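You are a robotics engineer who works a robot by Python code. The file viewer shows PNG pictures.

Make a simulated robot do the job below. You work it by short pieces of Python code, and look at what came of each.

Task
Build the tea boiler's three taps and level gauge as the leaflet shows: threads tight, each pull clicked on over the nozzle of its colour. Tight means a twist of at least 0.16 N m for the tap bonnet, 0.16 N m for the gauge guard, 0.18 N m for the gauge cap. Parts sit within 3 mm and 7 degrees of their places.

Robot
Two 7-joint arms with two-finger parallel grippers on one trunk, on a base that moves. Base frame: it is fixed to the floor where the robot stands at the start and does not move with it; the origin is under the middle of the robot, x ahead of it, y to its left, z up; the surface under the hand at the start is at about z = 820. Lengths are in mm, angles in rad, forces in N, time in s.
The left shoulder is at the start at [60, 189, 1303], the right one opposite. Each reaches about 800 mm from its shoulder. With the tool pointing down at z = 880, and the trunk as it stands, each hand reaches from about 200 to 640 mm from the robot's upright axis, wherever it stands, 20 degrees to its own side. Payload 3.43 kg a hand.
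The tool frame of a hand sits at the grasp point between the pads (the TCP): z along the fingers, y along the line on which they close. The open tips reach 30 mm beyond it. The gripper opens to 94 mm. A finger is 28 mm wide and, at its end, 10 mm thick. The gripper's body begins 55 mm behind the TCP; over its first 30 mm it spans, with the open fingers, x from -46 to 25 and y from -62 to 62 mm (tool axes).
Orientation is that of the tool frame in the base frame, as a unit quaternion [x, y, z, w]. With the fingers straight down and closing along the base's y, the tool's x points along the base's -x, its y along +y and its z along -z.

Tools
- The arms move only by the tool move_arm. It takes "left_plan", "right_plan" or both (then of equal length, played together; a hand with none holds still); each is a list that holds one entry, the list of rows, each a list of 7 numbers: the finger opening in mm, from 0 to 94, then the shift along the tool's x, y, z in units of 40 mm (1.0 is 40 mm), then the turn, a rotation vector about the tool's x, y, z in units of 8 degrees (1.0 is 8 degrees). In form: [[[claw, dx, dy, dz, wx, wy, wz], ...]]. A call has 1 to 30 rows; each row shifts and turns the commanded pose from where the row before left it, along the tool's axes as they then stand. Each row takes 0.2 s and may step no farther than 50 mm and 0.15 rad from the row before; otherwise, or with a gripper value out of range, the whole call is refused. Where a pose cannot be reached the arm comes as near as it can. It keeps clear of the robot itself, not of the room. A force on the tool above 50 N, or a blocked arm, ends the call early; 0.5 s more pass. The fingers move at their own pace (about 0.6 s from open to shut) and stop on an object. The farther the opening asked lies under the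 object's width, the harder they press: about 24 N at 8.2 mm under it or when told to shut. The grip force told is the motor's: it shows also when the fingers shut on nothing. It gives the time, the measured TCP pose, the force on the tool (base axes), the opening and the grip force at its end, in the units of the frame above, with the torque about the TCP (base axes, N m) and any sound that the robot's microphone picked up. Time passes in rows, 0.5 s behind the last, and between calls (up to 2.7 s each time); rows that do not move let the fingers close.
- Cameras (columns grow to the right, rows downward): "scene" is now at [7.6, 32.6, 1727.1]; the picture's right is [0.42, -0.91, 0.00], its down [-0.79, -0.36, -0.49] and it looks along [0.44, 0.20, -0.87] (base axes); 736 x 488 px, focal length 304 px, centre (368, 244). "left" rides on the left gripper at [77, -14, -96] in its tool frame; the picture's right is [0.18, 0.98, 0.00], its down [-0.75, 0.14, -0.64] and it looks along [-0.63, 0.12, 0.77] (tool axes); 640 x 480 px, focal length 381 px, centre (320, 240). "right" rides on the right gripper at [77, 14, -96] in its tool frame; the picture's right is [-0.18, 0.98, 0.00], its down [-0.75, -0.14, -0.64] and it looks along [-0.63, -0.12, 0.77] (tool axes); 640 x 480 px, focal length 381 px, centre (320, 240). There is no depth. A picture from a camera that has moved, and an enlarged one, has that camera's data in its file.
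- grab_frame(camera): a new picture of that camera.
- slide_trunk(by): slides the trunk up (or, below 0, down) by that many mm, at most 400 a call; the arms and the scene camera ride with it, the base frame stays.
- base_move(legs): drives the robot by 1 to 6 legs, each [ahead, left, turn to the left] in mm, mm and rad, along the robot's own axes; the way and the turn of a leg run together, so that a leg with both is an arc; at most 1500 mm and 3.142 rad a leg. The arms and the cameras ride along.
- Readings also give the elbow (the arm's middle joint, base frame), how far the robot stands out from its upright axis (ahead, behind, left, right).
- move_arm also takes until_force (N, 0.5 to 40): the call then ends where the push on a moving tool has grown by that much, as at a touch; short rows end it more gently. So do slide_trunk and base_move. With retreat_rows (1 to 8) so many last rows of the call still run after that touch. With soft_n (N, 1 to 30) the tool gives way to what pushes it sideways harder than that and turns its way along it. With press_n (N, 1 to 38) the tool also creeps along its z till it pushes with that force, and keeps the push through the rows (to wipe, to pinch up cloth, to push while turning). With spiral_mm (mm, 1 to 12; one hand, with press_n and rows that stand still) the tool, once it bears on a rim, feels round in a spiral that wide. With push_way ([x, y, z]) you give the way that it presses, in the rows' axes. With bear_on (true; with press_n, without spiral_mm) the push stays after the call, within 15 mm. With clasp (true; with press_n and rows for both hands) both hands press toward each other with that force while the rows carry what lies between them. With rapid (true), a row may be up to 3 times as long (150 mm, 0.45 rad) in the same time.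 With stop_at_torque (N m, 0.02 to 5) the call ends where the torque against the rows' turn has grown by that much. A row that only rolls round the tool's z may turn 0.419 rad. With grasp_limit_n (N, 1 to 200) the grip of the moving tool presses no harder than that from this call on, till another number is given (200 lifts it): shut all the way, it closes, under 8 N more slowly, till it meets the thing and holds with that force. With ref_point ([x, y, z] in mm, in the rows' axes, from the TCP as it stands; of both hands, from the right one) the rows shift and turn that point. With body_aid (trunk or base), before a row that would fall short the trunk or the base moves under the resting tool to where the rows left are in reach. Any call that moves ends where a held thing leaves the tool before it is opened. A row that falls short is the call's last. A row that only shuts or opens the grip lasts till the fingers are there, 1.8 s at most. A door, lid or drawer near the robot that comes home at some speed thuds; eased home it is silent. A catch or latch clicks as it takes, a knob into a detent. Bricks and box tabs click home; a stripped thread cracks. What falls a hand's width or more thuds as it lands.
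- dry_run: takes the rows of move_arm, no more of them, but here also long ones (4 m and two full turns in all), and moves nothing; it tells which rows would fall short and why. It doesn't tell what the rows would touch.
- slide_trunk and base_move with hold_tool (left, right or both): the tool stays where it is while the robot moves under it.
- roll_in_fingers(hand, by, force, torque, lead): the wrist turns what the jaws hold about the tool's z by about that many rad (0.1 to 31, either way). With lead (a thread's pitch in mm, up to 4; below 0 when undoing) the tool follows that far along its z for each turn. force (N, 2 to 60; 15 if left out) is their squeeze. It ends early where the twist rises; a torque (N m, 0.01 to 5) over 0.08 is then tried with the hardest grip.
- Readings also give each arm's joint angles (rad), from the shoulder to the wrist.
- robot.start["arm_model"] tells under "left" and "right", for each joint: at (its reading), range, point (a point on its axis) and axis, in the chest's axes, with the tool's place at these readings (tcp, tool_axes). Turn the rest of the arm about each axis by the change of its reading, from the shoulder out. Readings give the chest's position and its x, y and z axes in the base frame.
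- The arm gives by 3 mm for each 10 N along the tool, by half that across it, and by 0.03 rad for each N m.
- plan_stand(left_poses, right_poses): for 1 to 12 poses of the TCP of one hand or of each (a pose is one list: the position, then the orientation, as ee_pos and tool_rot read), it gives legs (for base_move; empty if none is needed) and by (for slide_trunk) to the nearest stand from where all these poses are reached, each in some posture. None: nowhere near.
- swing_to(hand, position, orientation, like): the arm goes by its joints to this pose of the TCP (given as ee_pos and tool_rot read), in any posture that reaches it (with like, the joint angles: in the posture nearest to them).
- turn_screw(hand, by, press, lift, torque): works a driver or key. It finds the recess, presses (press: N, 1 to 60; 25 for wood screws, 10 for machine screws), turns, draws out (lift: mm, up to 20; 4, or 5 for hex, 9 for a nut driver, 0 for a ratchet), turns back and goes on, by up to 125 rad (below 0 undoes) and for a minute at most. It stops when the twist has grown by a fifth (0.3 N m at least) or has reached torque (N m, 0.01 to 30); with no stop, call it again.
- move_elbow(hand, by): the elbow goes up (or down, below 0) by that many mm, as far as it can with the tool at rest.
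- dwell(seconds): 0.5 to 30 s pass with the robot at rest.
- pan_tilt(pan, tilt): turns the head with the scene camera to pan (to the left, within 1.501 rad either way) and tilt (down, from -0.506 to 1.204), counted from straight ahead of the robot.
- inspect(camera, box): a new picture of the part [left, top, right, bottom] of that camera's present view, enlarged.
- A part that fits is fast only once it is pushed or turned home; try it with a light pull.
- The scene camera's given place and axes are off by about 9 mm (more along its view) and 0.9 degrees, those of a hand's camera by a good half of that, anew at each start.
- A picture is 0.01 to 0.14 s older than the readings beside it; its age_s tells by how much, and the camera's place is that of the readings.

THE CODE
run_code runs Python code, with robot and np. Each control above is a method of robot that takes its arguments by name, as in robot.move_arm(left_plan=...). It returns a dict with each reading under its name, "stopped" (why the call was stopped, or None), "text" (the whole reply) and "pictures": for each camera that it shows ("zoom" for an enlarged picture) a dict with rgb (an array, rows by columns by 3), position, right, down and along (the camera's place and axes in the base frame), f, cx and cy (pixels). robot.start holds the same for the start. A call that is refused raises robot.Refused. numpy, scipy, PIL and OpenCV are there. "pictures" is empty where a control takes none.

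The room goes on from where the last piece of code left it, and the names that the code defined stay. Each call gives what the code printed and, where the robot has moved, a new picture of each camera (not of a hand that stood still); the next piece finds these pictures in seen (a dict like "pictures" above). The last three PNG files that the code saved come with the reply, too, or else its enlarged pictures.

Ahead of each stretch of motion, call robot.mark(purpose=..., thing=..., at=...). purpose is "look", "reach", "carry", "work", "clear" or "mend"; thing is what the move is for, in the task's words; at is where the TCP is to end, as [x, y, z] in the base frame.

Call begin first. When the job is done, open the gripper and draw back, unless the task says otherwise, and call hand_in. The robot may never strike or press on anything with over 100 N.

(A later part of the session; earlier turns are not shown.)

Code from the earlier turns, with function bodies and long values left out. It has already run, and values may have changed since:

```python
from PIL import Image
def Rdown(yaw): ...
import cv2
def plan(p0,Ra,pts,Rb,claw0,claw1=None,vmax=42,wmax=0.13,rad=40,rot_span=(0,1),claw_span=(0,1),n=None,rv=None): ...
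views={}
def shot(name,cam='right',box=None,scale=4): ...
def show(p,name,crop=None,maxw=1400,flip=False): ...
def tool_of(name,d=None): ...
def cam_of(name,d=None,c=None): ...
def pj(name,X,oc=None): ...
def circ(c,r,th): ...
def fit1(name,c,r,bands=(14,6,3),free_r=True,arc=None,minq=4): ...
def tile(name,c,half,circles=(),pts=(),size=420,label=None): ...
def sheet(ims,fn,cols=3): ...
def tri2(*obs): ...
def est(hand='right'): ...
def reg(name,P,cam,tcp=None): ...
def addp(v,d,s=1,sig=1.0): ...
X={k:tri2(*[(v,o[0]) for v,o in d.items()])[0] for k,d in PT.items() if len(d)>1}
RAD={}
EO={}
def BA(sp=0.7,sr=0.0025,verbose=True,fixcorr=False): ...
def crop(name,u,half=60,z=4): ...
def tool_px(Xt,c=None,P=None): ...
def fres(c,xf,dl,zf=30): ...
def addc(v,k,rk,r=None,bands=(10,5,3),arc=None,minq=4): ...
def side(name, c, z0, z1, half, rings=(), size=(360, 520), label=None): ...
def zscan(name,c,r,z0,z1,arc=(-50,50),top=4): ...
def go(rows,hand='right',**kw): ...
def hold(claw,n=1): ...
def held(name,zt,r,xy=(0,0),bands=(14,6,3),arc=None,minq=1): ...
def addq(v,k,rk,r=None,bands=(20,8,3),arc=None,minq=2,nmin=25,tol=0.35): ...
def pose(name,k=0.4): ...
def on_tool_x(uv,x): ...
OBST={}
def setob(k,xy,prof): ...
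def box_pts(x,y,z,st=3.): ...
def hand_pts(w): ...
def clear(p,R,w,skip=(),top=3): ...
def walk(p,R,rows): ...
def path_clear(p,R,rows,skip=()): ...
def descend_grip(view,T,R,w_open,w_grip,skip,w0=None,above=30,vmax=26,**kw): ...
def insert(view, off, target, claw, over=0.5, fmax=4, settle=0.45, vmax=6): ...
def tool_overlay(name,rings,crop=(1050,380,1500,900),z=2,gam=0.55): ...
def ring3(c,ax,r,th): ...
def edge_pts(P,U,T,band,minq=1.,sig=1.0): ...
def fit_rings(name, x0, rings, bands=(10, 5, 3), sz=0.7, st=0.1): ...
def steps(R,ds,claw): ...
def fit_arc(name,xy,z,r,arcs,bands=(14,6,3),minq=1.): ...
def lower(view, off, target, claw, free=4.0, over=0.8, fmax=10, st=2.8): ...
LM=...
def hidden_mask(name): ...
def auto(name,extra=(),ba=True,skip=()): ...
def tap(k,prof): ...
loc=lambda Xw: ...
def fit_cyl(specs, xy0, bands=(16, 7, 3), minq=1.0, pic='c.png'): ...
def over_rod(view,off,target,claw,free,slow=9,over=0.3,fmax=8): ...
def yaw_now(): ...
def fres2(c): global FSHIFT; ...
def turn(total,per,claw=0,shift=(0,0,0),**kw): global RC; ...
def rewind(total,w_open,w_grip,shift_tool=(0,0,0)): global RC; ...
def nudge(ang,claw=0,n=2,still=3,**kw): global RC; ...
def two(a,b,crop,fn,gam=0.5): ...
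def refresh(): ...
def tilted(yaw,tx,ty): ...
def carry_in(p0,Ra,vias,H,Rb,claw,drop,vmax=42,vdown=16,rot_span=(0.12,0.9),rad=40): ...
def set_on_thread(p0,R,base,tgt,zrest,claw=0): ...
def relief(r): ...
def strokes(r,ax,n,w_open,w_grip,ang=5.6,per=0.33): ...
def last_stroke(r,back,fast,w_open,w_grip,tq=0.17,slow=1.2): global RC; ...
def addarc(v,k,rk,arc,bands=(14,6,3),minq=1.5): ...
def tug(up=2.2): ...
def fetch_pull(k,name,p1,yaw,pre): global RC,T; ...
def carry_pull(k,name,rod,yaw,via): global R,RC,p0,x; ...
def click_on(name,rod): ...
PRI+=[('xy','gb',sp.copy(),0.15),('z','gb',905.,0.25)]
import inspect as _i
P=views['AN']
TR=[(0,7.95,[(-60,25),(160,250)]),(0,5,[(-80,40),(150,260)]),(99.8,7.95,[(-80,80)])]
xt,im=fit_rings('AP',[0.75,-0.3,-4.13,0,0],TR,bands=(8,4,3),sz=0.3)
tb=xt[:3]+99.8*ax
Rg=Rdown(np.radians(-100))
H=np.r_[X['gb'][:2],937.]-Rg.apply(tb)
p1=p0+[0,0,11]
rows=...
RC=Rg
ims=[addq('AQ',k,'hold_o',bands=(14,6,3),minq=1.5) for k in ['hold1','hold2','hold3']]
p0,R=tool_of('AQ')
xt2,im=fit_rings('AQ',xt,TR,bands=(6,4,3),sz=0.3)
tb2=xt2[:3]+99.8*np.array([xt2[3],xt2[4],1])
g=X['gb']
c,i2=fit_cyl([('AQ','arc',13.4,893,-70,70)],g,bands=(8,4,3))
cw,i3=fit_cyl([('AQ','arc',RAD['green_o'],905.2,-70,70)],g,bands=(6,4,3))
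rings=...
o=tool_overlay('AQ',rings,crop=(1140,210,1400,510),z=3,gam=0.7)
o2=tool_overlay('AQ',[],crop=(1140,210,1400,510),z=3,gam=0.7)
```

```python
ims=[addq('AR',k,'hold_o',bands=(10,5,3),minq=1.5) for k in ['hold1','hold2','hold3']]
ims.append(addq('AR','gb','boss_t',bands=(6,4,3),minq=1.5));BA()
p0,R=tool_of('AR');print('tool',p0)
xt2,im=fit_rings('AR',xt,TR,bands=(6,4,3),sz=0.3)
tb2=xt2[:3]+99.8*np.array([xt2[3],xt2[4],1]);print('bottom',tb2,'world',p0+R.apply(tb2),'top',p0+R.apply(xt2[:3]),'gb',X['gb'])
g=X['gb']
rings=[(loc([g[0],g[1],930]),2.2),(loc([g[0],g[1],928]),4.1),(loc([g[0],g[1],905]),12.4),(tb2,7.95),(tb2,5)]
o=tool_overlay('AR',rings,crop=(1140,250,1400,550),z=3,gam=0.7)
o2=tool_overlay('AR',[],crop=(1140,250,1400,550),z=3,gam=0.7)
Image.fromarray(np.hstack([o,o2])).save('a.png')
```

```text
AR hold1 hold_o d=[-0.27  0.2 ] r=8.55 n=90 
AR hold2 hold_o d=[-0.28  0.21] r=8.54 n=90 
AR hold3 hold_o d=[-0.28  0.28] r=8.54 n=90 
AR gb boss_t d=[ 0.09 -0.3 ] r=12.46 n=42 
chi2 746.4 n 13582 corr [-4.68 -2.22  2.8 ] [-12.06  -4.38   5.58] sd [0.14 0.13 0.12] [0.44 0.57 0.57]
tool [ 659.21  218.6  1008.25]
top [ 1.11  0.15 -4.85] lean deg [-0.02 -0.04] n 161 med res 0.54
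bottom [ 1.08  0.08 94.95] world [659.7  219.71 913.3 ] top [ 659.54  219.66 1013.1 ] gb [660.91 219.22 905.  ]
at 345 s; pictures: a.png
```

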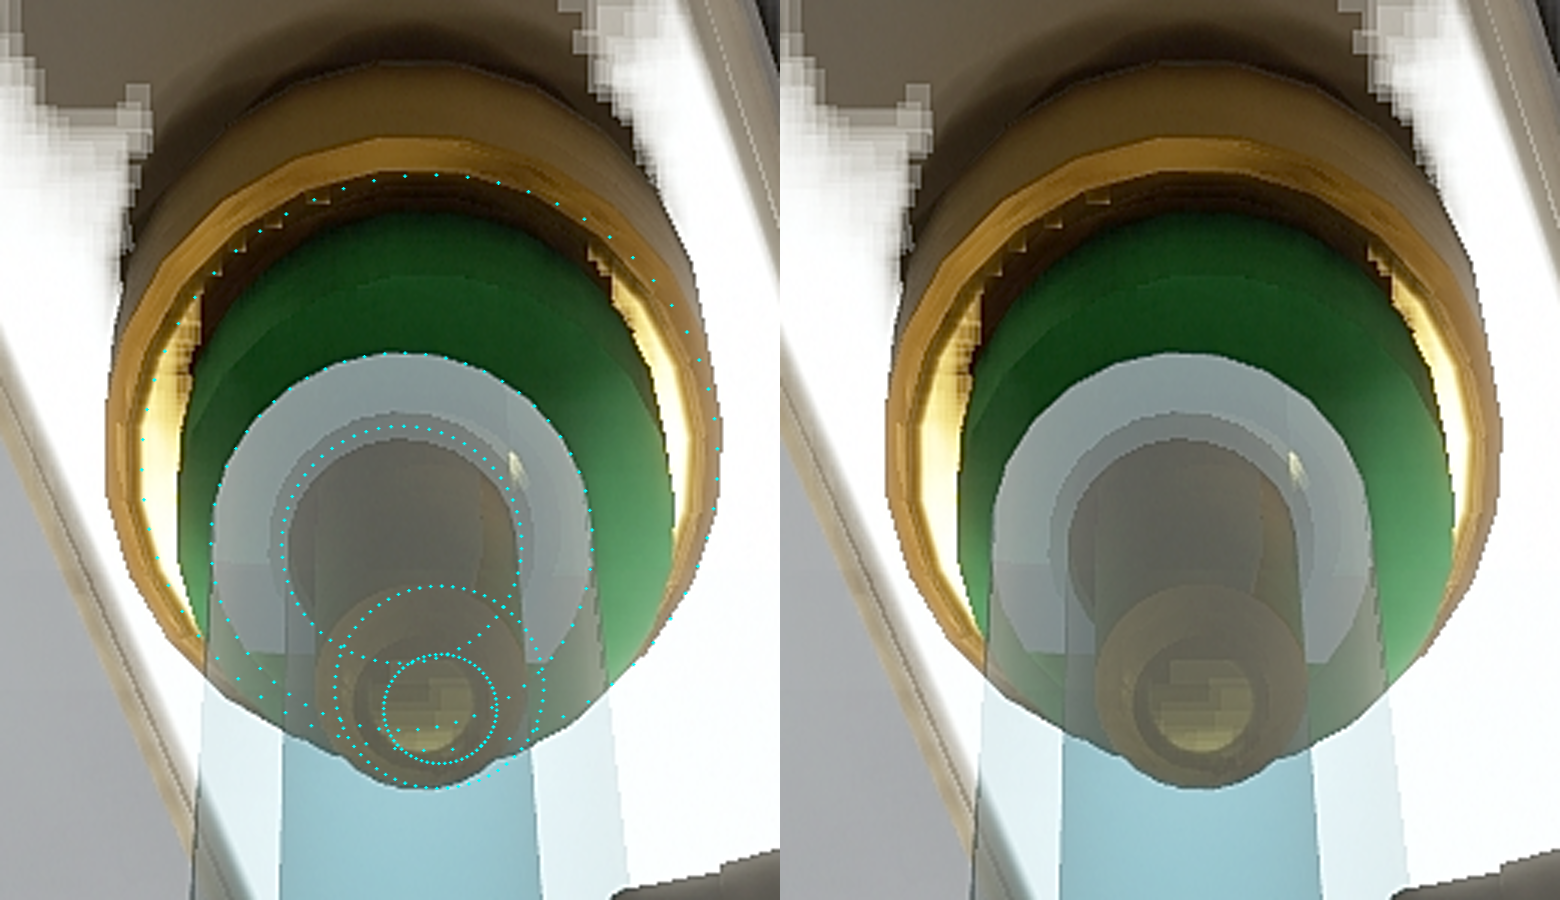

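```python
EO.pop(('AR','gb','boss_t'));BA()
p0,R=tool_of('AR');print('tool',p0,'tube foot',p0+R.apply(tb2),'gb',X['gb'],'guard',X['guard'])
setob('spig',X['gb'],[(13.4,905),(11,913),(8.5,1013.5)])
Rq=Rdown(np.radians(-45))
H=np.r_[X['guard'][:2],992.]
p1=p0+[0.7,-0.3,48]
rows=plan(p1,RC,[[610,255,1068],[470,350,1035],H],Rq,36,46,rad=40,rot_span=(0.08,0.95),claw_span=(0.2,0.8))
print(len(rows),path_clear(p1,RC,rows));print(robot.dry_run(right_plan=[steps(RC,[[0,0,48]],36)+rows])['text'])
for nm,pt in [('guard top',X['guard']),('guard base',[350.3,431.7,830]),('yel',X['yel']),('tubepeg',[350.3,366.5,840]),('hold1',X['hold1'])]:
    print(nm,tool_px(Rq.inv().apply(np.array(pt)-H)[None],P=P)/4)
```

```text
chi2 737.1 n 13540 corr [-4.69 -2.21  2.78] [-12.06  -4.35   5.56] sd [0.14 0.13 0.12] [0.44 0.57 0.57]
tool [ 659.65  218.2  1008.71] tube foot [660.13 219.45 913.76] gb [660.88 219.22 904.97] guard [350.06 431.61 944.91]
12 [((14.9, 'fing', 'spig'), 0), ((19.5, 'fing', 'guard'), 11)]
every row is in reach
guard top [[319.75 155.24]]
guard base [[317.9   69.77]]
yel [[504.6   73.82]]
tubepeg [[266.49 154.52]]
hold1 [[298.19 290.53]]
at 345 s; pictures: scene
```

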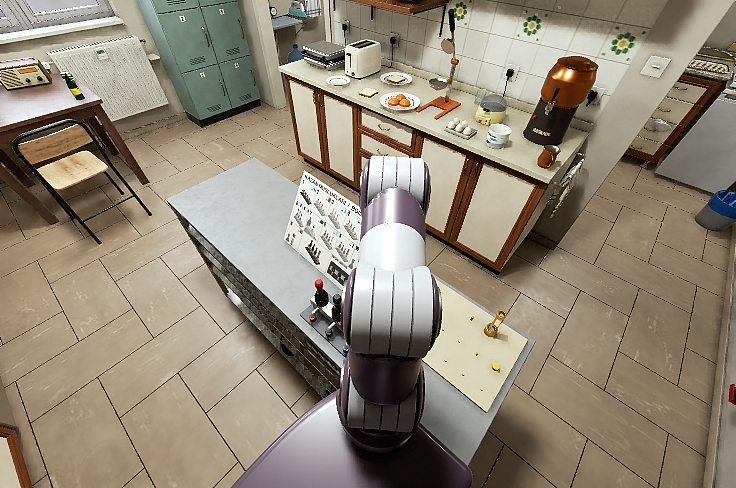

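```python
g=X['guard']
def unwrap(v,c,r,z0,z1,sc=3):
    th=np.radians(np.arange(-180,180,1/sc));zs=np.arange(z1,z0,-0.25)
    G=np.stack([c[0]+r*np.cos(th)[None]+0*zs[:,None],c[1]+r*np.sin(th)[None]+0*zs[:,None],zs[:,None]+0*th[None]],-1)
    U=pj(v,G).astype(np.float32);im=cv2.remap(views[v]['rgb'],U[...,0],U[...,1],cv2.INTER_LINEAR)
    for a in range(-180,180,20): cv2.putText(im,str(a),((a+180)*sc,14),0,0.4,(255,0,0),1);cv2.line(im,((a+180)*sc,16),((a+180)*sc,26),(255,0,0),1)
    o,_=cam_of(v);print(v,'camera azimuth',np.degrees(np.arctan2(o[1]-c[1],o[0]-c[0])))
    return im
def top(v,c,z,half=22,n=500):
    a=np.linspace(-half,half,n);G=np.stack([c[0]+a[None]+0*a[:,None],c[1]-a[:,None]+0*a[None],np.full((n,n),z)],-1)
    U=pj(v,G).astype(np.float32);im=cv2.remap(views[v]['rgb'],U[...,0],U[...,1],cv2.INTER_CUBIC);im=(255*(im/255.)**0.7).astype(np.uint8)
    for r in (8,10,12,17.5):
        for t in np.radians(np.arange(0,360,10)): cv2.circle(im,(int(n/2+r*np.cos(t)*n/2/half),int(n/2-r*np.sin(t)*n/2/half)),1,(0,255,255),-1)
    return im
Image.fromarray(np.hstack([top(v,g,853.2) for v in ['AO','AP','C']])).save('a.png')
Image.fromarray(np.vstack([unwrap(v,g,12.3,850,945) for v in ['AO','AP']])).save('b.png')
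```

```text
AO camera azimuth -35.40456677426324
AP camera azimuth -36.165945580708986
at 345 s; pictures: a.png, b.png
```

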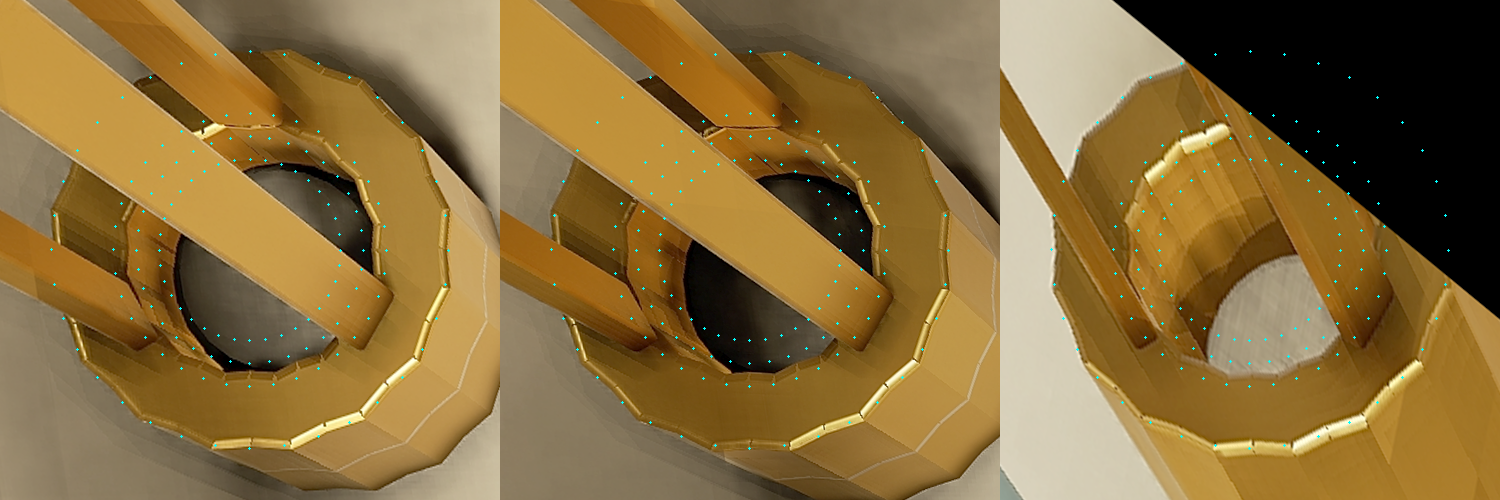

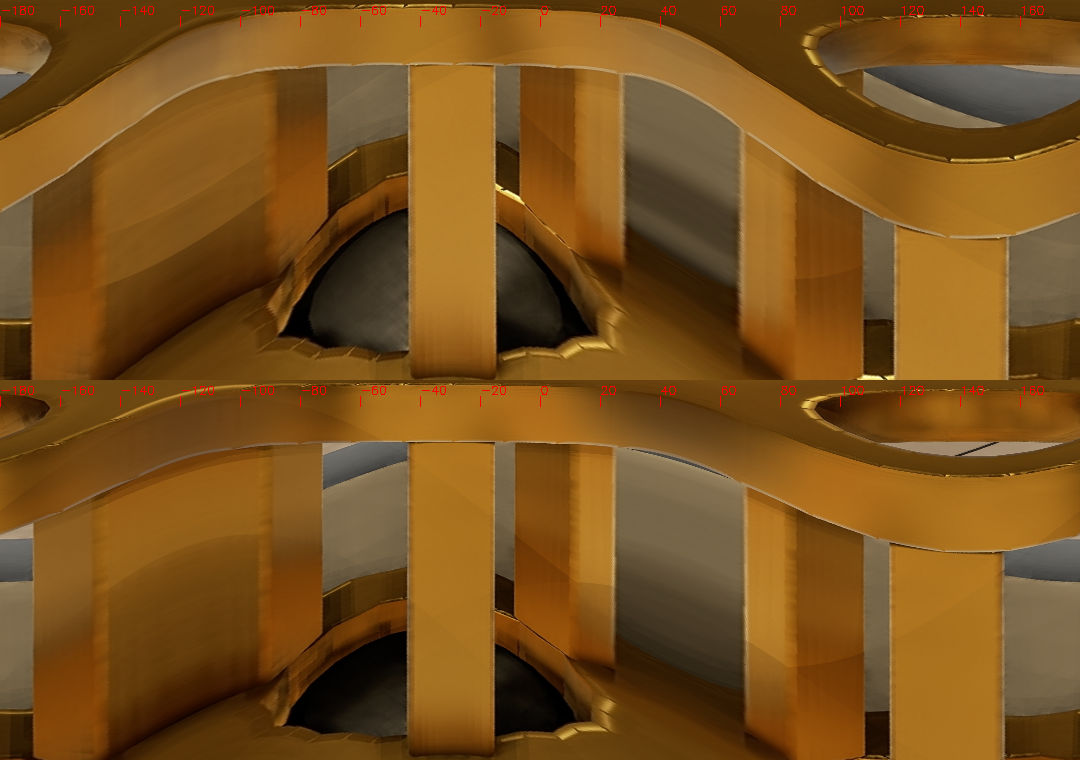

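```python
Rq=Rdown(np.radians(-32))
p0b=p0+[0.7,-0.2,0]
p1=p0b+[0,0,48]
rows1=steps(RC,[[0.7,-0.2,0.2]],12)+hold(12)+hold(36)+plan(p0b,RC,[p1],RC,36,vmax=26)
rows=plan(p1,RC,[[612,252,1066],[470,350,1035],H],Rq,36,46,rad=40,rot_span=(0.08,0.95),claw_span=(0.2,0.8))
print(path_clear(p1,RC,rows));t=robot.dry_run(right_plan=[rows1+rows])['text'];print(t);assert 'every row' in t
robot.mark(purpose='clear',thing='glass tube',at=p1.tolist())
r=go(rows1)
shot('AS')
robot.mark(purpose='reach',thing='gauge guard',at=[350.1,431.6,945])
r=go(rows);RC=Rq
shot('AT');show(views['AS'],'a.png',maxw=1280);show(views['AT'],'b.png',maxw=1280)
```

```text
[((14.6, 'fing', 'spig'), 0), ((18.2, 'fing', 'spig'), 1)]
every row is in reach
t 346.5 pos [662.8, 219.8, 1057.1] yaw -100.1 tilt [-0.0028, 0.0002] F [0.6, 0.5, 0.1] M [-0.02, -0.01, 0.02] w 35.6 gf 0.0 q [0.915, 0.073, 0.853, 2.128, -0.007, 0.084, -0.726] stopped None
    ["right joints allow a turn about the tool's z of: [6.283, -5.061]"]
t 350.0 pos [349.4, 431.3, 992.4] yaw -32.0 tilt [-0.0006, -0.0019] F [-0.1, 0.3, 0.0] M [0.03, -0.01, 0.0] w 45.8 gf 0.0 q [1.738, 0.963, 0.424, 1.082, 0.003, 0.672, -2.744] stopped None
    ["right joints allow a turn about the tool's z of: [5.76, -0.175]"]
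at 350 s; pictures: scene, right, a.png, b.png
```

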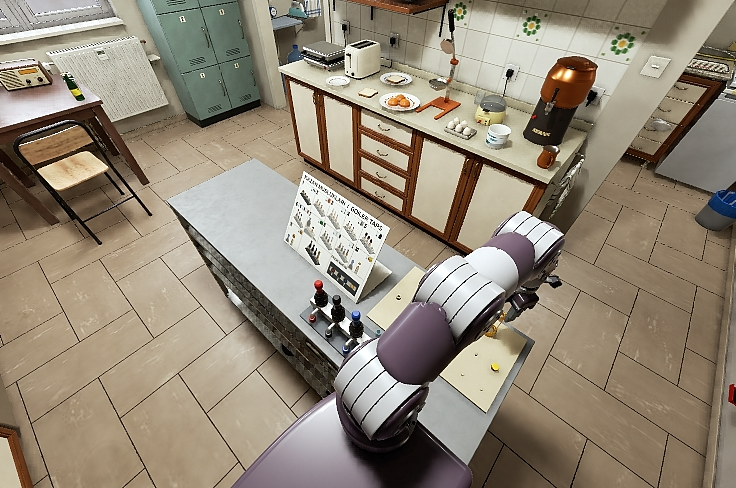

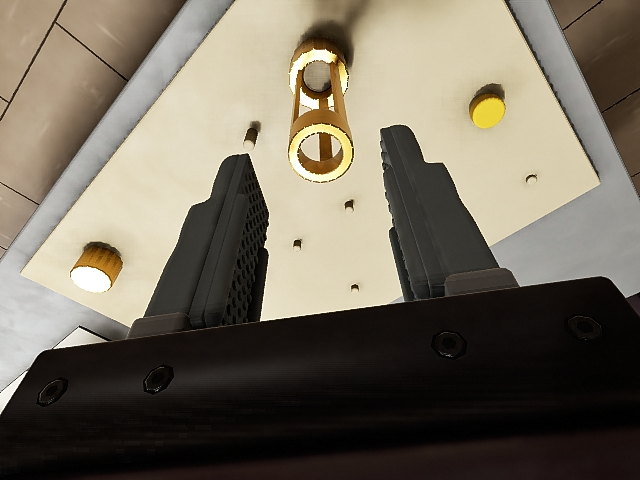

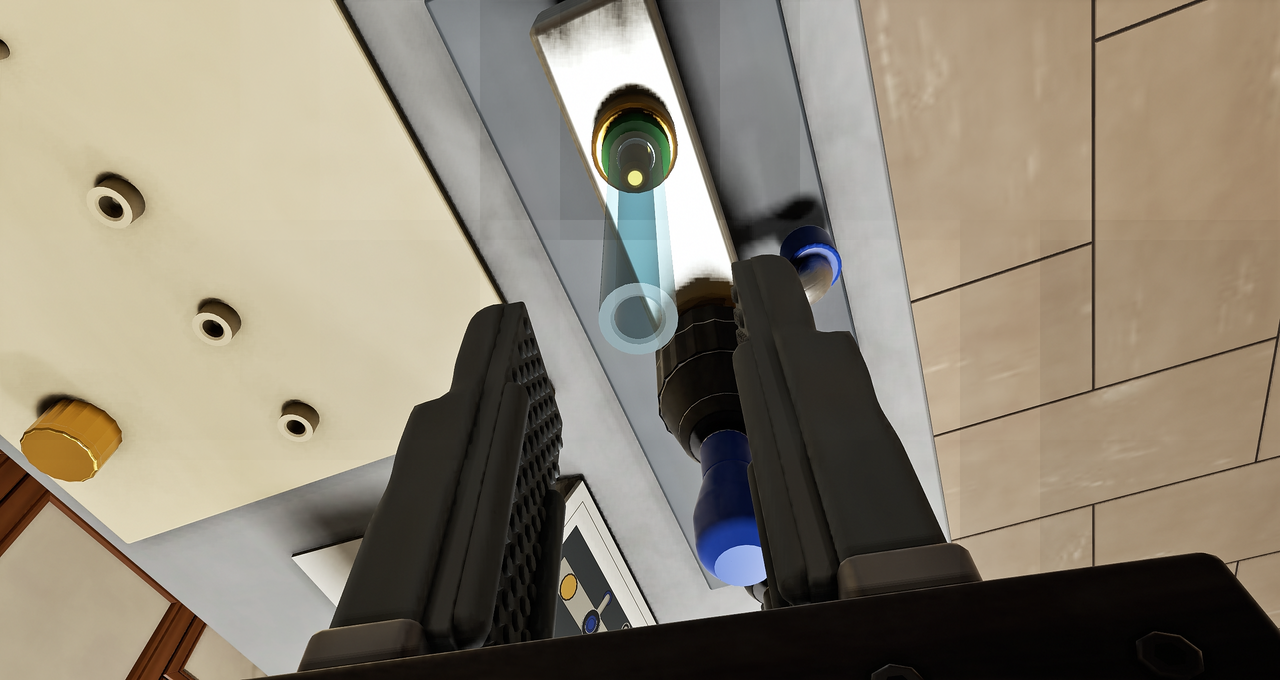

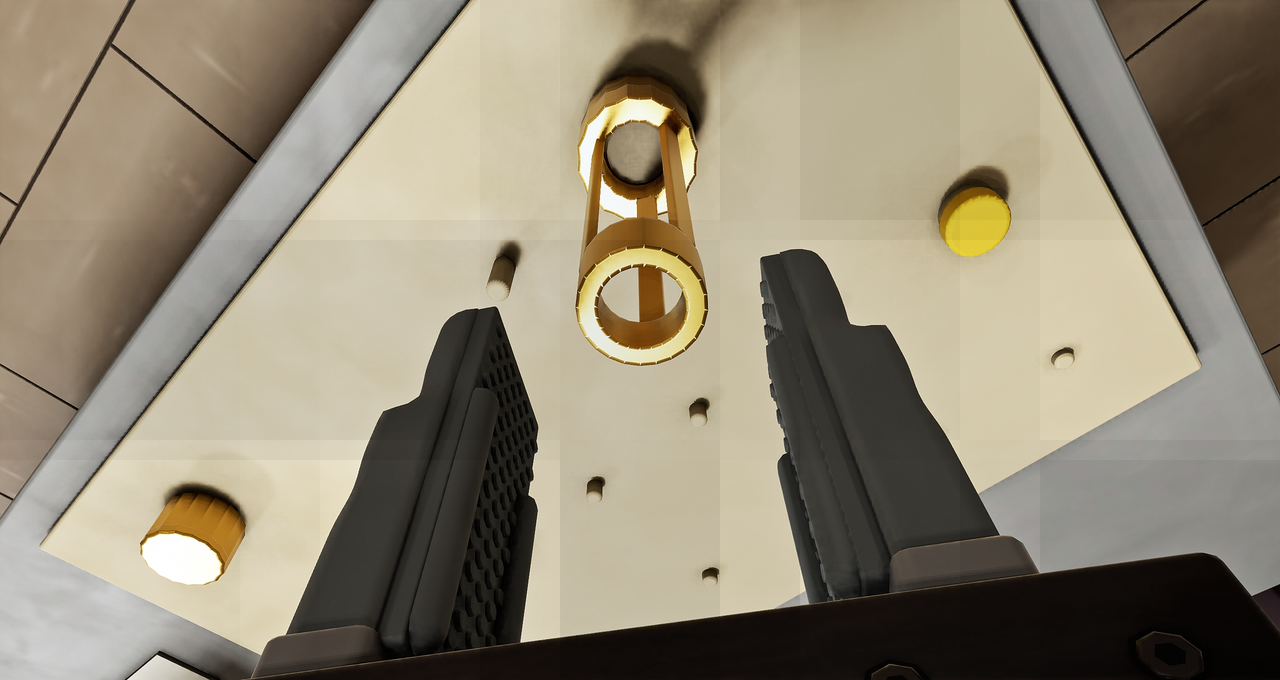

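```python
ims=[addq('AS',k,'hold_o',bands=(14,6,3),minq=1.5) for k in ['hold1','hold2']]
ims.append(addq('AT','guard','guard_o',bands=(14,6,3),minq=1.5));BA()
ims.append(addq('AS','hold3','hold_o',bands=(6,4,3),minq=1.5));BA()
print('AS',tool_of('AS')[0],'AT',tool_of('AT')[0],X['guard'],RAD['guard_o'])
ct,rr,E,rms=fit1('AS',[660.9,219.2,1013.1],7.95,(14,6,3),minq=1.5);print('tube top',ct,rr,len(E),rms);ims.append(tile('AS',ct,14,[(ct,rr)],E,size=280))
cp,rr,E,rms=fit1('AS',[660.9,219.2,930],2.1,(10,5,3),minq=1.5);print('pin top',cp,rr,len(E),rms);ims.append(tile('AS',cp,14,[(cp,rr)],E,size=280))
cb,i_=fit_cyl([('AS','arc',7.95,913.2,-80,80)],[660.9,219.2],bands=(8,4,3));ims+=i_
sheet([cv2.resize(i,(360,360)) for i in ims],'a.png',cols=4)
y=X['yel']
Image.fromarray(np.hstack([side(v,y,818,858,20,rings=[(y[2],11)],size=(480,480)) for v in ['AT','U','I']])).save('b.png')
```

```text
AS hold1 hold_o d=[0.34 0.11] r=8.56 n=90 
AS hold2 hold_o d=[0.26 0.03] r=8.55 n=90 
AT guard guard_o d=[-0.34  0.36] r=13.46 n=77 
chi2 742.6 n 13809 corr [-4.68 -2.21  2.78] [-12.05  -4.35   5.55] sd [0.14 0.13 0.12] [0.44 0.56 0.57]
AS hold3 hold_o d=[-0.04 -0.04] r=8.56 n=90 
chi2 743.9 n 13899 corr [-4.69 -2.21  2.78] [-12.05  -4.34   5.55] sd [0.14 0.13 0.12] [0.44 0.56 0.57]
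AS [ 661.55  219.14 1057.1 ] AT [349.54 431.44 992.51] [349.88 431.77 944.68] 13.46526192512643
tube top [ 661.05  218.94 1013.1 ] 7.957945327777737 89 0.022153397947526316
pin top [660.93 219.09 930.  ] 2.0411050868462013 90 0.009742896915748318
cyl [661.11 219.02] n 20 med 0.03
at 350 s; pictures: a.png, b.png
```

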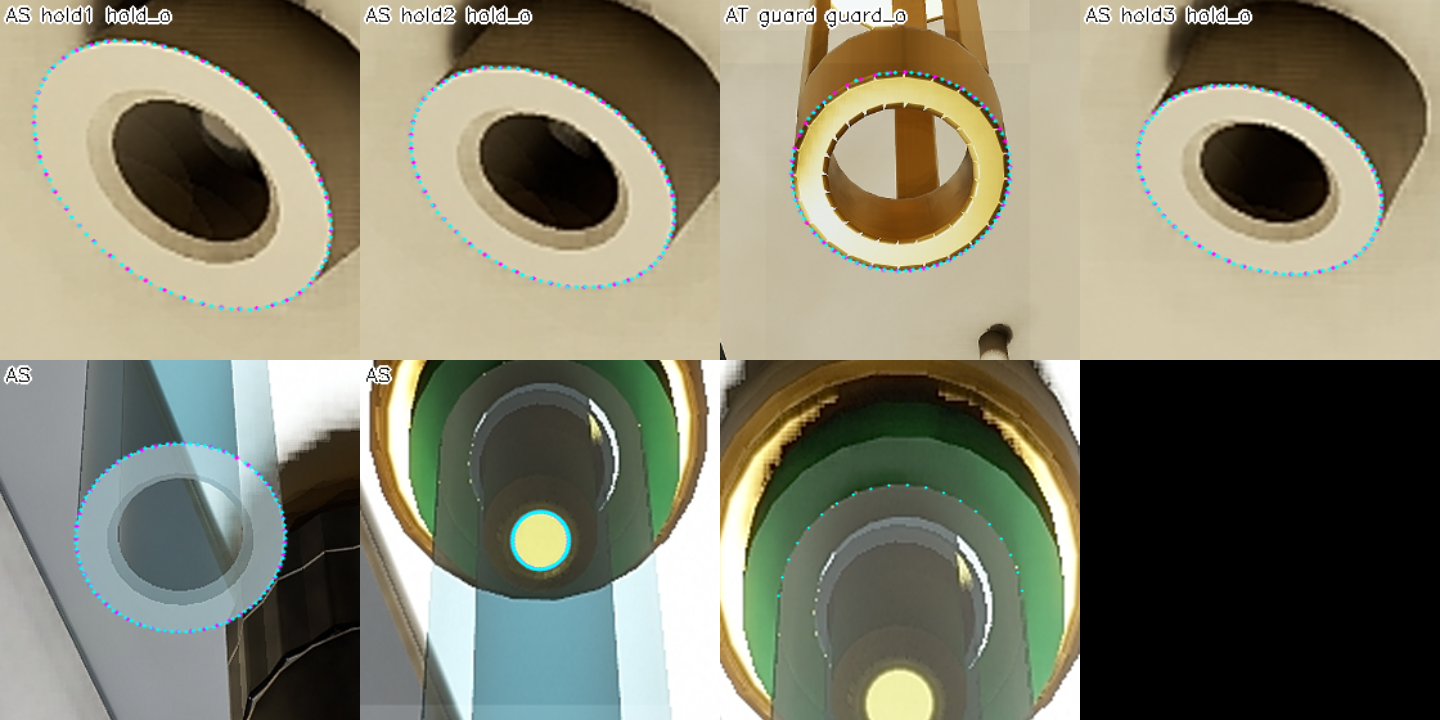

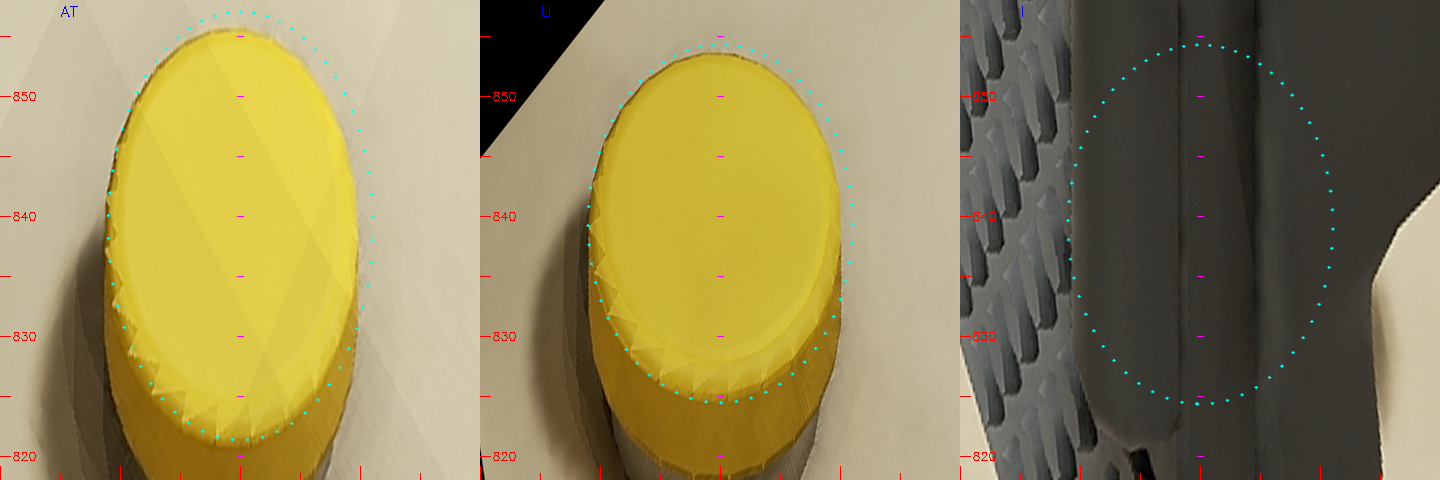

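```python
X['tubem']=np.array([661.03,219.0,1013.1])
p0,R=tool_of('AT')
T=np.r_[X['guard'][:2],X['guard'][2]+5]
Rg=Rdown(np.radians(14))
gbot=np.array([0,0,122.6])
H=np.r_[X['gb'][:2],1021.]-Rg.apply(gbot);print(H)
rows=plan(p0,RC,[T],RC,40)+carry_in(T,RC,[T+[0,0,60],[520,315,1140]],H,Rg,40,drop=14,vdown=10,rot_span=(0.15,0.9))
print(len(rows));print(robot.dry_run(right_plan=[rows])['text'])
for q,S,w in walk(p0,RC,rows): print(np.round(q+S.apply(gbot),1))
```

```text
[ 660.88  219.23 1143.6 ]
18
every row is in reach
[349.7 431.6 848.5]
[349.9 431.8 827.1]
[349.9 431.8 836.8]
[351.7 430.6 865.9]
[367.6 419.6 899. ]
[394.1 401.4 920.9]
[421.2 382.8 941.7]
[448.4 364.2 962.5]
[475.5 345.5 983.3]
[ 502.9  326.7 1003.6]
[ 533.   306.2 1017.3]
[ 564.8  284.6 1023. ]
[ 596.8  262.8 1027. ]
[ 628.8  241.  1031. ]
[ 652.9  224.7 1034. ]
[ 660.9  219.2 1035. ]
[ 660.9  219.2 1028. ]
[ 660.9  219.2 1021. ]
at 350 s; pictures: scene
```

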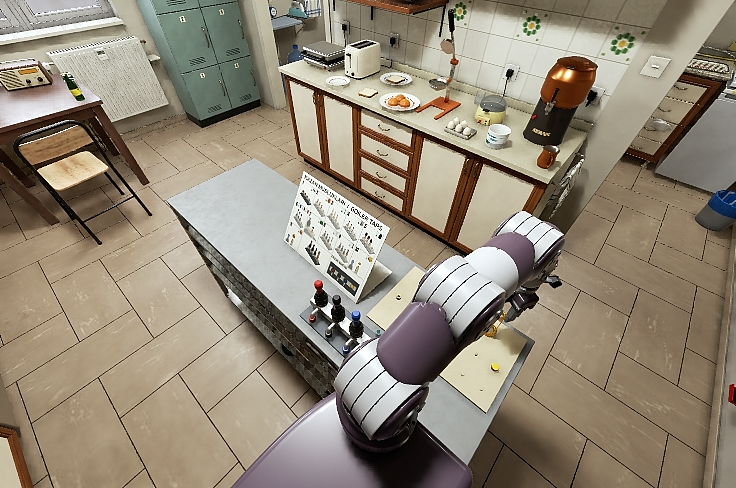

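```python
setob('guard',X['guard'],[(18,854),(13.5,945)])
robot.mark(purpose='reach',thing='gauge guard',at=T.tolist())
r=descend_grip('AT',T,RC,42,16,('guard',),w0=46)
shot('AU');show(views['AU'],'a.png',maxw=1280)
```

```text
clearance [((104.6, 'fing', 'yel'), 1), ((121.4, 'fing', 'yel'), 0)]
t 351.5 pos [350.7, 430.8, 948.8] yaw -32.2 tilt [-0.0052, 0.0036] F [-0.5, 0.4, 0.2] M [-0.01, 0.09, -0.01] w 26.6 gf 24.4 q [1.735, 1.075, 0.426, 1.016, -0.003, 0.62, -2.737] stopped None
    ["right joints allow a turn about the tool's z of: [5.76, -0.175]"]
at 352 s; pictures: scene, right, a.png
```

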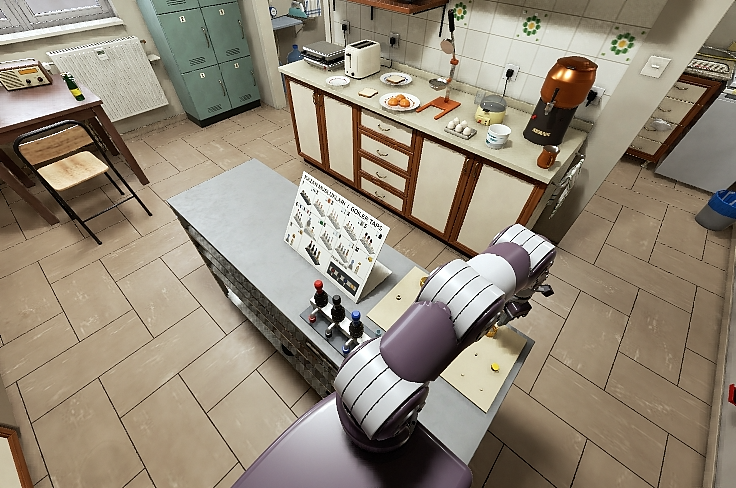

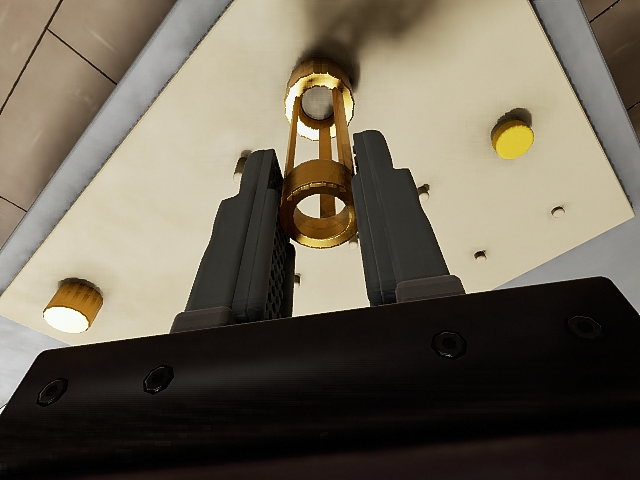

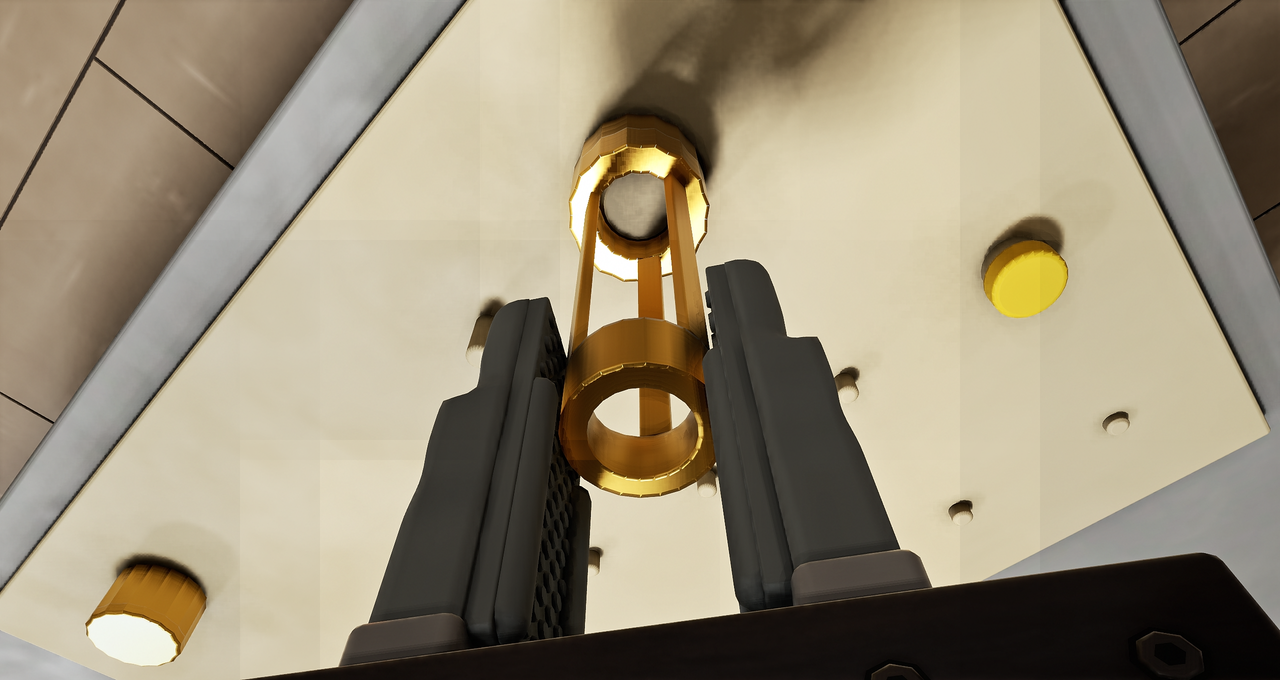

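```python
LM.pop('guard',None)
p0,R=tool_of('AU');print(p0,loc(X['guard']),loc([*X['guard'][:2],827.2]))
GR=[(0,13.46,[(-50,50),(130,230)]),(0,8.97,[(-75,75)]),(13.9,13.46,[(-50,50)]),(91.5,17.4,[(-85,85)]),(104.9,17.4,[(-50,50)]),(117.5,17.4,[(-55,55)])]
xg,im=fit_rings('AU',[*loc(X['guard']),0,0],GR,bands=(12,6,3),sz=0.7)
gb_=xg[:3]+117.5*np.array([xg[3],xg[4],1]);print('bottom',gb_)
rings=[(xg[:3]+d*np.array([xg[3],xg[4],1]),r) for d,r,_ in GR]
Image.fromarray(tool_overlay('AU',rings,crop=(1050,180,1500,1050),z=1.5,gam=0.8)).save('a.png')
```

```text
[350.01 430.84 948.87] [0.59 0.72 4.2 ] [ -0.08   0.55 121.67]
top [ 0.05 -0.06  4.96] lean deg [0.   0.35] n 247 med res 0.58
bottom [  0.05   0.65 122.46]
at 352 s; pictures: a.png
```

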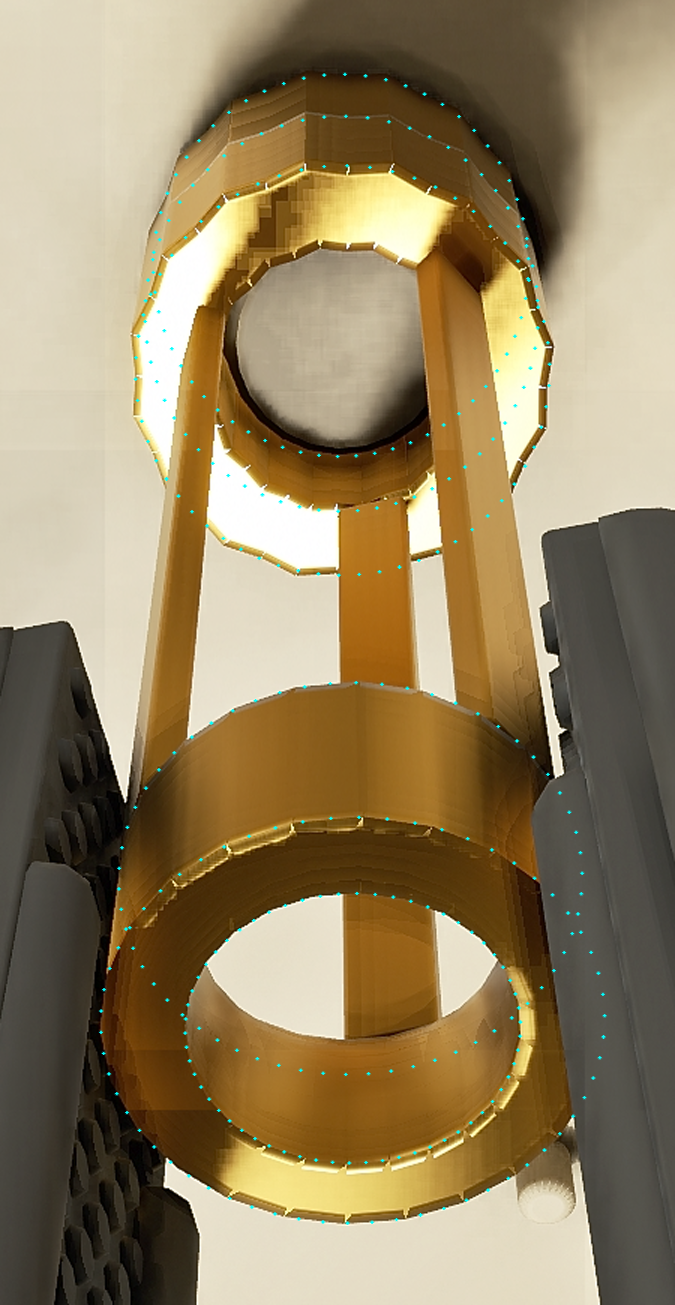

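```python
OBST.pop('guard',None)
H=np.r_[X['tubem'][:2],1022.]-Rg.apply([0.05,0.2,122.5])
p1=p0+[0,0,11]
rows=steps(RC,[[0,0,4],[0,0,7]],16)+carry_in(p1,RC,[p1+[0,0,70],[520,315,1148]],H,Rg,16,drop=14,vdown=10,rot_span=(0.18,0.9))
print(len(rows),[np.round(q+S.apply(gb_),1).tolist() for q,S,w in walk(p0,RC,rows)])
t=robot.dry_run(right_plan=[rows])['text'];assert 'every row' in t,t
robot.mark(purpose='carry',thing='gauge guard',at=[660.9,219.2,1024])
r=go(rows);RC=Rg
shot('AV');show(views['AV'],'a.png',maxw=1280)
```

```text
18 [[350.3, 431.4, 830.4], [350.3, 431.4, 837.4], [350.3, 431.4, 847.2], [350.8, 431.1, 876.5], [363.2, 422.6, 912.0], [389.4, 404.8, 934.6], [417.4, 385.7, 954.1], [445.4, 366.6, 973.6], [473.4, 347.5, 993.1], [501.6, 328.2, 1012.1], [532.1, 307.4, 1024.6], [564.1, 285.5, 1028.8], [596.4, 263.5, 1031.2], [628.6, 241.4, 1033.6], [652.8, 224.9, 1035.4], [660.9, 219.4, 1036.0], [660.9, 219.4, 1029.0], [660.9, 219.4, 1022.0]]
t 355.7 pos [663.4, 219.3, 1145.4] yaw 14.0 tilt [-0.004, -0.0005] F [0.2, 0.6, -1.1] M [0.04, 0.0, -0.03] w 26.6 gf 24.1 q [0.908, -0.176, 0.661, 2.253, -0.003, 0.4, -2.716] stopped None
    ["right joints allow a turn about the tool's z of: [5.585, -0.175]"]
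at 356 s; pictures: scene, right, a.png
```

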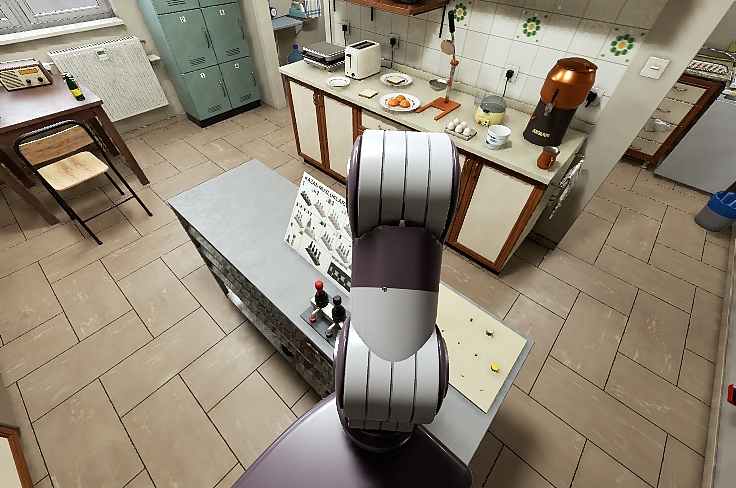

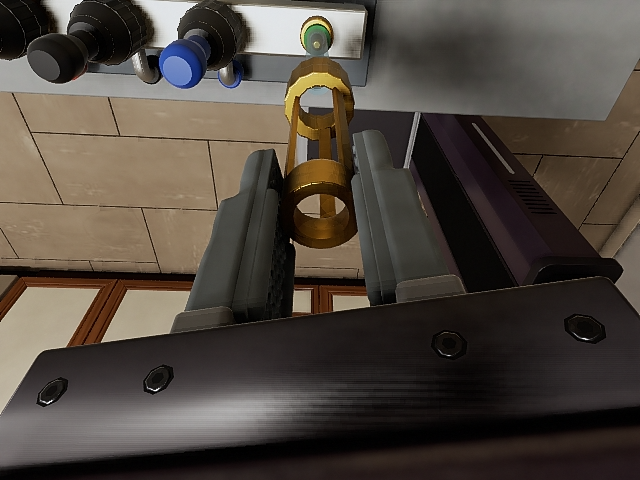

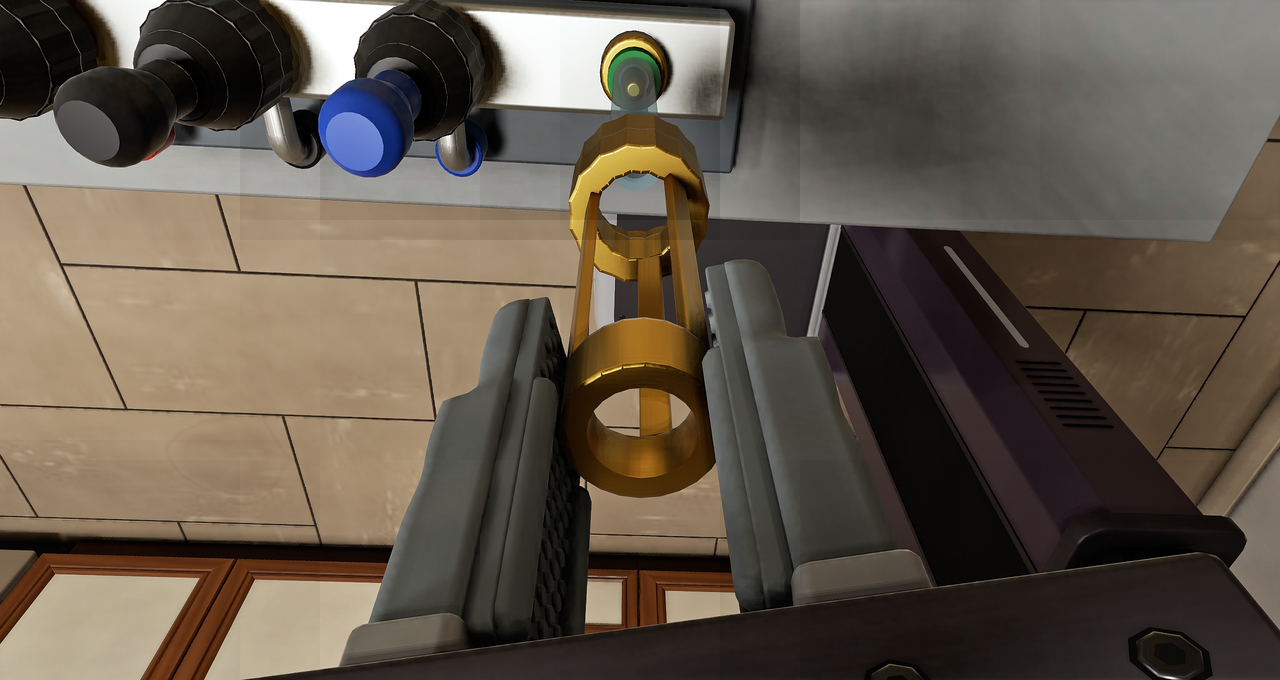

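```python
print(type(PRI), list(PRI.items())[-3:])
X['pint']=np.array([660.93,219.12,930.]);RAD['pin_t']=2.04
ims=[addq(v,'pint','pin_t',bands=b,minq=1.5) for v,b in [('AS',(5,3,3)),('AQ',(5,3,3)),('AV',(14,6,3))]]
X['pblu']=np.array([660.98,139.31,1010.]);X['pblk']=np.array([661.1,64.38,1010.])
for k in ['pblu','pblk']:
    c,rr,E,rms=fit1('AV',X[k],7.96,(20,8,3),minq=1.5);print(k,c,rr,len(E),rms);ims.append(tile('AV',c,16,[(c,rr)],E,size=280))
sheet([cv2.resize(i,(300,300)) for i in ims],'a.png',cols=5)
xg2,im=fit_rings('AV',xg,GR,bands=(8,5,3),sz=0.3)
gb2=xg2[:3]+117.5*np.array([xg2[3],xg2[4],1]);print('bottom',gb2)
```

```text
Traceback (most recent call last):
  File "code129", line 1, in <module>
    print(type(PRI), list(PRI.items())[-3:])
                          ^^^^^^^^^
AttributeError: 'list' object has no attribute 'items'
at 356 s; pictures: none, as the robot has not moved
```

```python
print(PRI[-4:])
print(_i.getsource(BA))
```

```text
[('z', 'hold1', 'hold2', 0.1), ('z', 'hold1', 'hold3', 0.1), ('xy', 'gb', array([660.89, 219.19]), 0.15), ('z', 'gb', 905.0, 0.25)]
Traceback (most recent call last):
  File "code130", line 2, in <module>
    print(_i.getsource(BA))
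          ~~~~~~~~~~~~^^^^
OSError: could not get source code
at 356 s; pictures: none, as the robot has not moved
```

```python
X['pint']=np.array([660.93,219.12,930.]);RAD['pin_t']=2.04
PRI+= [('xy','pint',np.array([660.9,219.17]),0.1),('z','pint',930.,0.2)]
ims=[addq(v,'pint','pin_t',bands=b,minq=1.5) for v,b in [('AS',(5,3,3)),('AQ',(5,3,3)),('AV',(14,6,3))]]
X['pblu']=np.array([660.98,139.31,1010.]);X['pblk']=np.array([661.1,64.38,1010.])
for k in ['pblu','pblk']:
    c,rr,E,rms=fit1('AV',X[k],7.96,(20,8,3),minq=1.5);print(k,c,rr,len(E),rms);ims.append(tile('AV',c,16,[(c,rr)],E,size=280))
sheet([cv2.resize(i,(300,300)) for i in ims],'a.png',cols=5)
xg2,im=fit_rings('AV',xg,GR,bands=(8,5,3),sz=0.3)
gb2=xg2[:3]+117.5*np.array([xg2[3],xg2[4],1]);print('bottom',gb2)
```

```text
AS pint pin_t d=[-0.   -0.03] r=2.04 n=90 
AQ pint pin_t d=[0.03 0.29] r=2.03 n=90 
AV pint pin_t d=[ 0.14 -0.03] r=2.14 n=80 
pblu [ 660.64  139.23 1010.  ] 7.943312952404354 90 0.017749603404512045
pblk [ 661.49   65.33 1010.  ] 7.9509625016552565 78 0.03929358544755913
top [ 0.06 -0.05  4.9 ] lean deg [0.07 0.28] n 247 med res 0.49
bottom [  0.2    0.53 122.4 ]
at 356 s; pictures: a.png
```

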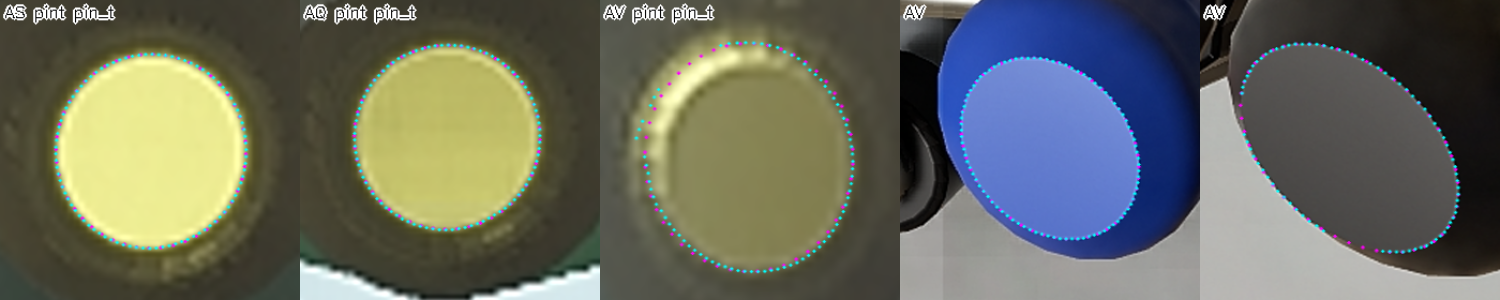

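```python
X['pblu']=np.array([660.64,139.23,1010.]);X['pblk']=np.array([661.4,65.2,1010.])
addq('AV','pblu','pull_t',bands=(8,4,3),minq=1.5);addq('AS','pblu','pull_t',bands=(12,6,3),minq=1.5);addq('AV','pblk','pull_t',bands=(8,4,3),minq=1.5)
PRI+=[('z','pblu',1010.,0.5),('z','pblk',1010.,0.5)]
BA();p0,R=tool_of('AV');print(X['pblu'],X['pblk'],'tool',p0,'axis',R.apply([0,0,1]))
print('guard bottom',p0+R.apply(gb2),'top',p0+R.apply(xg2[:3]),'tube',X['tubem'])
c,i_=fit_cyl([('AV','arc',7.95,1013.1,135,225),('AV','arc',7.95,913.2,-70,70)],X['tubem'],bands=(8,4,3))
c,i2=fit_cyl([('AV','arc',7.95,1013.1,135,225)],X['tubem'],bands=(8,4,3))
rings=[(loc(X['tubem']),7.95),(loc([*X['tubem'][:2],913.2]),7.95),(loc(X['gb']),12.4),(gb2,17.4)]
Image.fromarray(tool_overlay('AV',rings,crop=(1100,40,1450,480),z=2.5,gam=0.8)).save('a.png')
```

```text
AV pblu pull_t d=[-0. -0.] r=7.94 n=90 
AS pblu pull_t d=[-0.06 -0.28] r=7.95 n=65 
AV pblk pull_t d=[0.09 0.13] r=7.95 n=78 
chi2 761.0 n 14415 corr [-4.69 -2.22  2.77] [-12.09  -4.31   5.54] sd [0.13 0.13 0.12] [0.43 0.55 0.56]
[ 660.59  139.14 1010.02] [ 661.48   65.17 1009.99] tool [ 663.86  219.58 1145.64] axis [-0. -0. -1.]
guard bottom [ 663.01  219.98 1023.24] top [ 663.79  219.51 1140.74] tube [ 661.03  219.   1013.1 ]
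cyl [661.15 219.22] n 40 med 0.47
cyl [661.12 219.2 ] n 20 med 0.03
at 356 s; pictures: a.png
```

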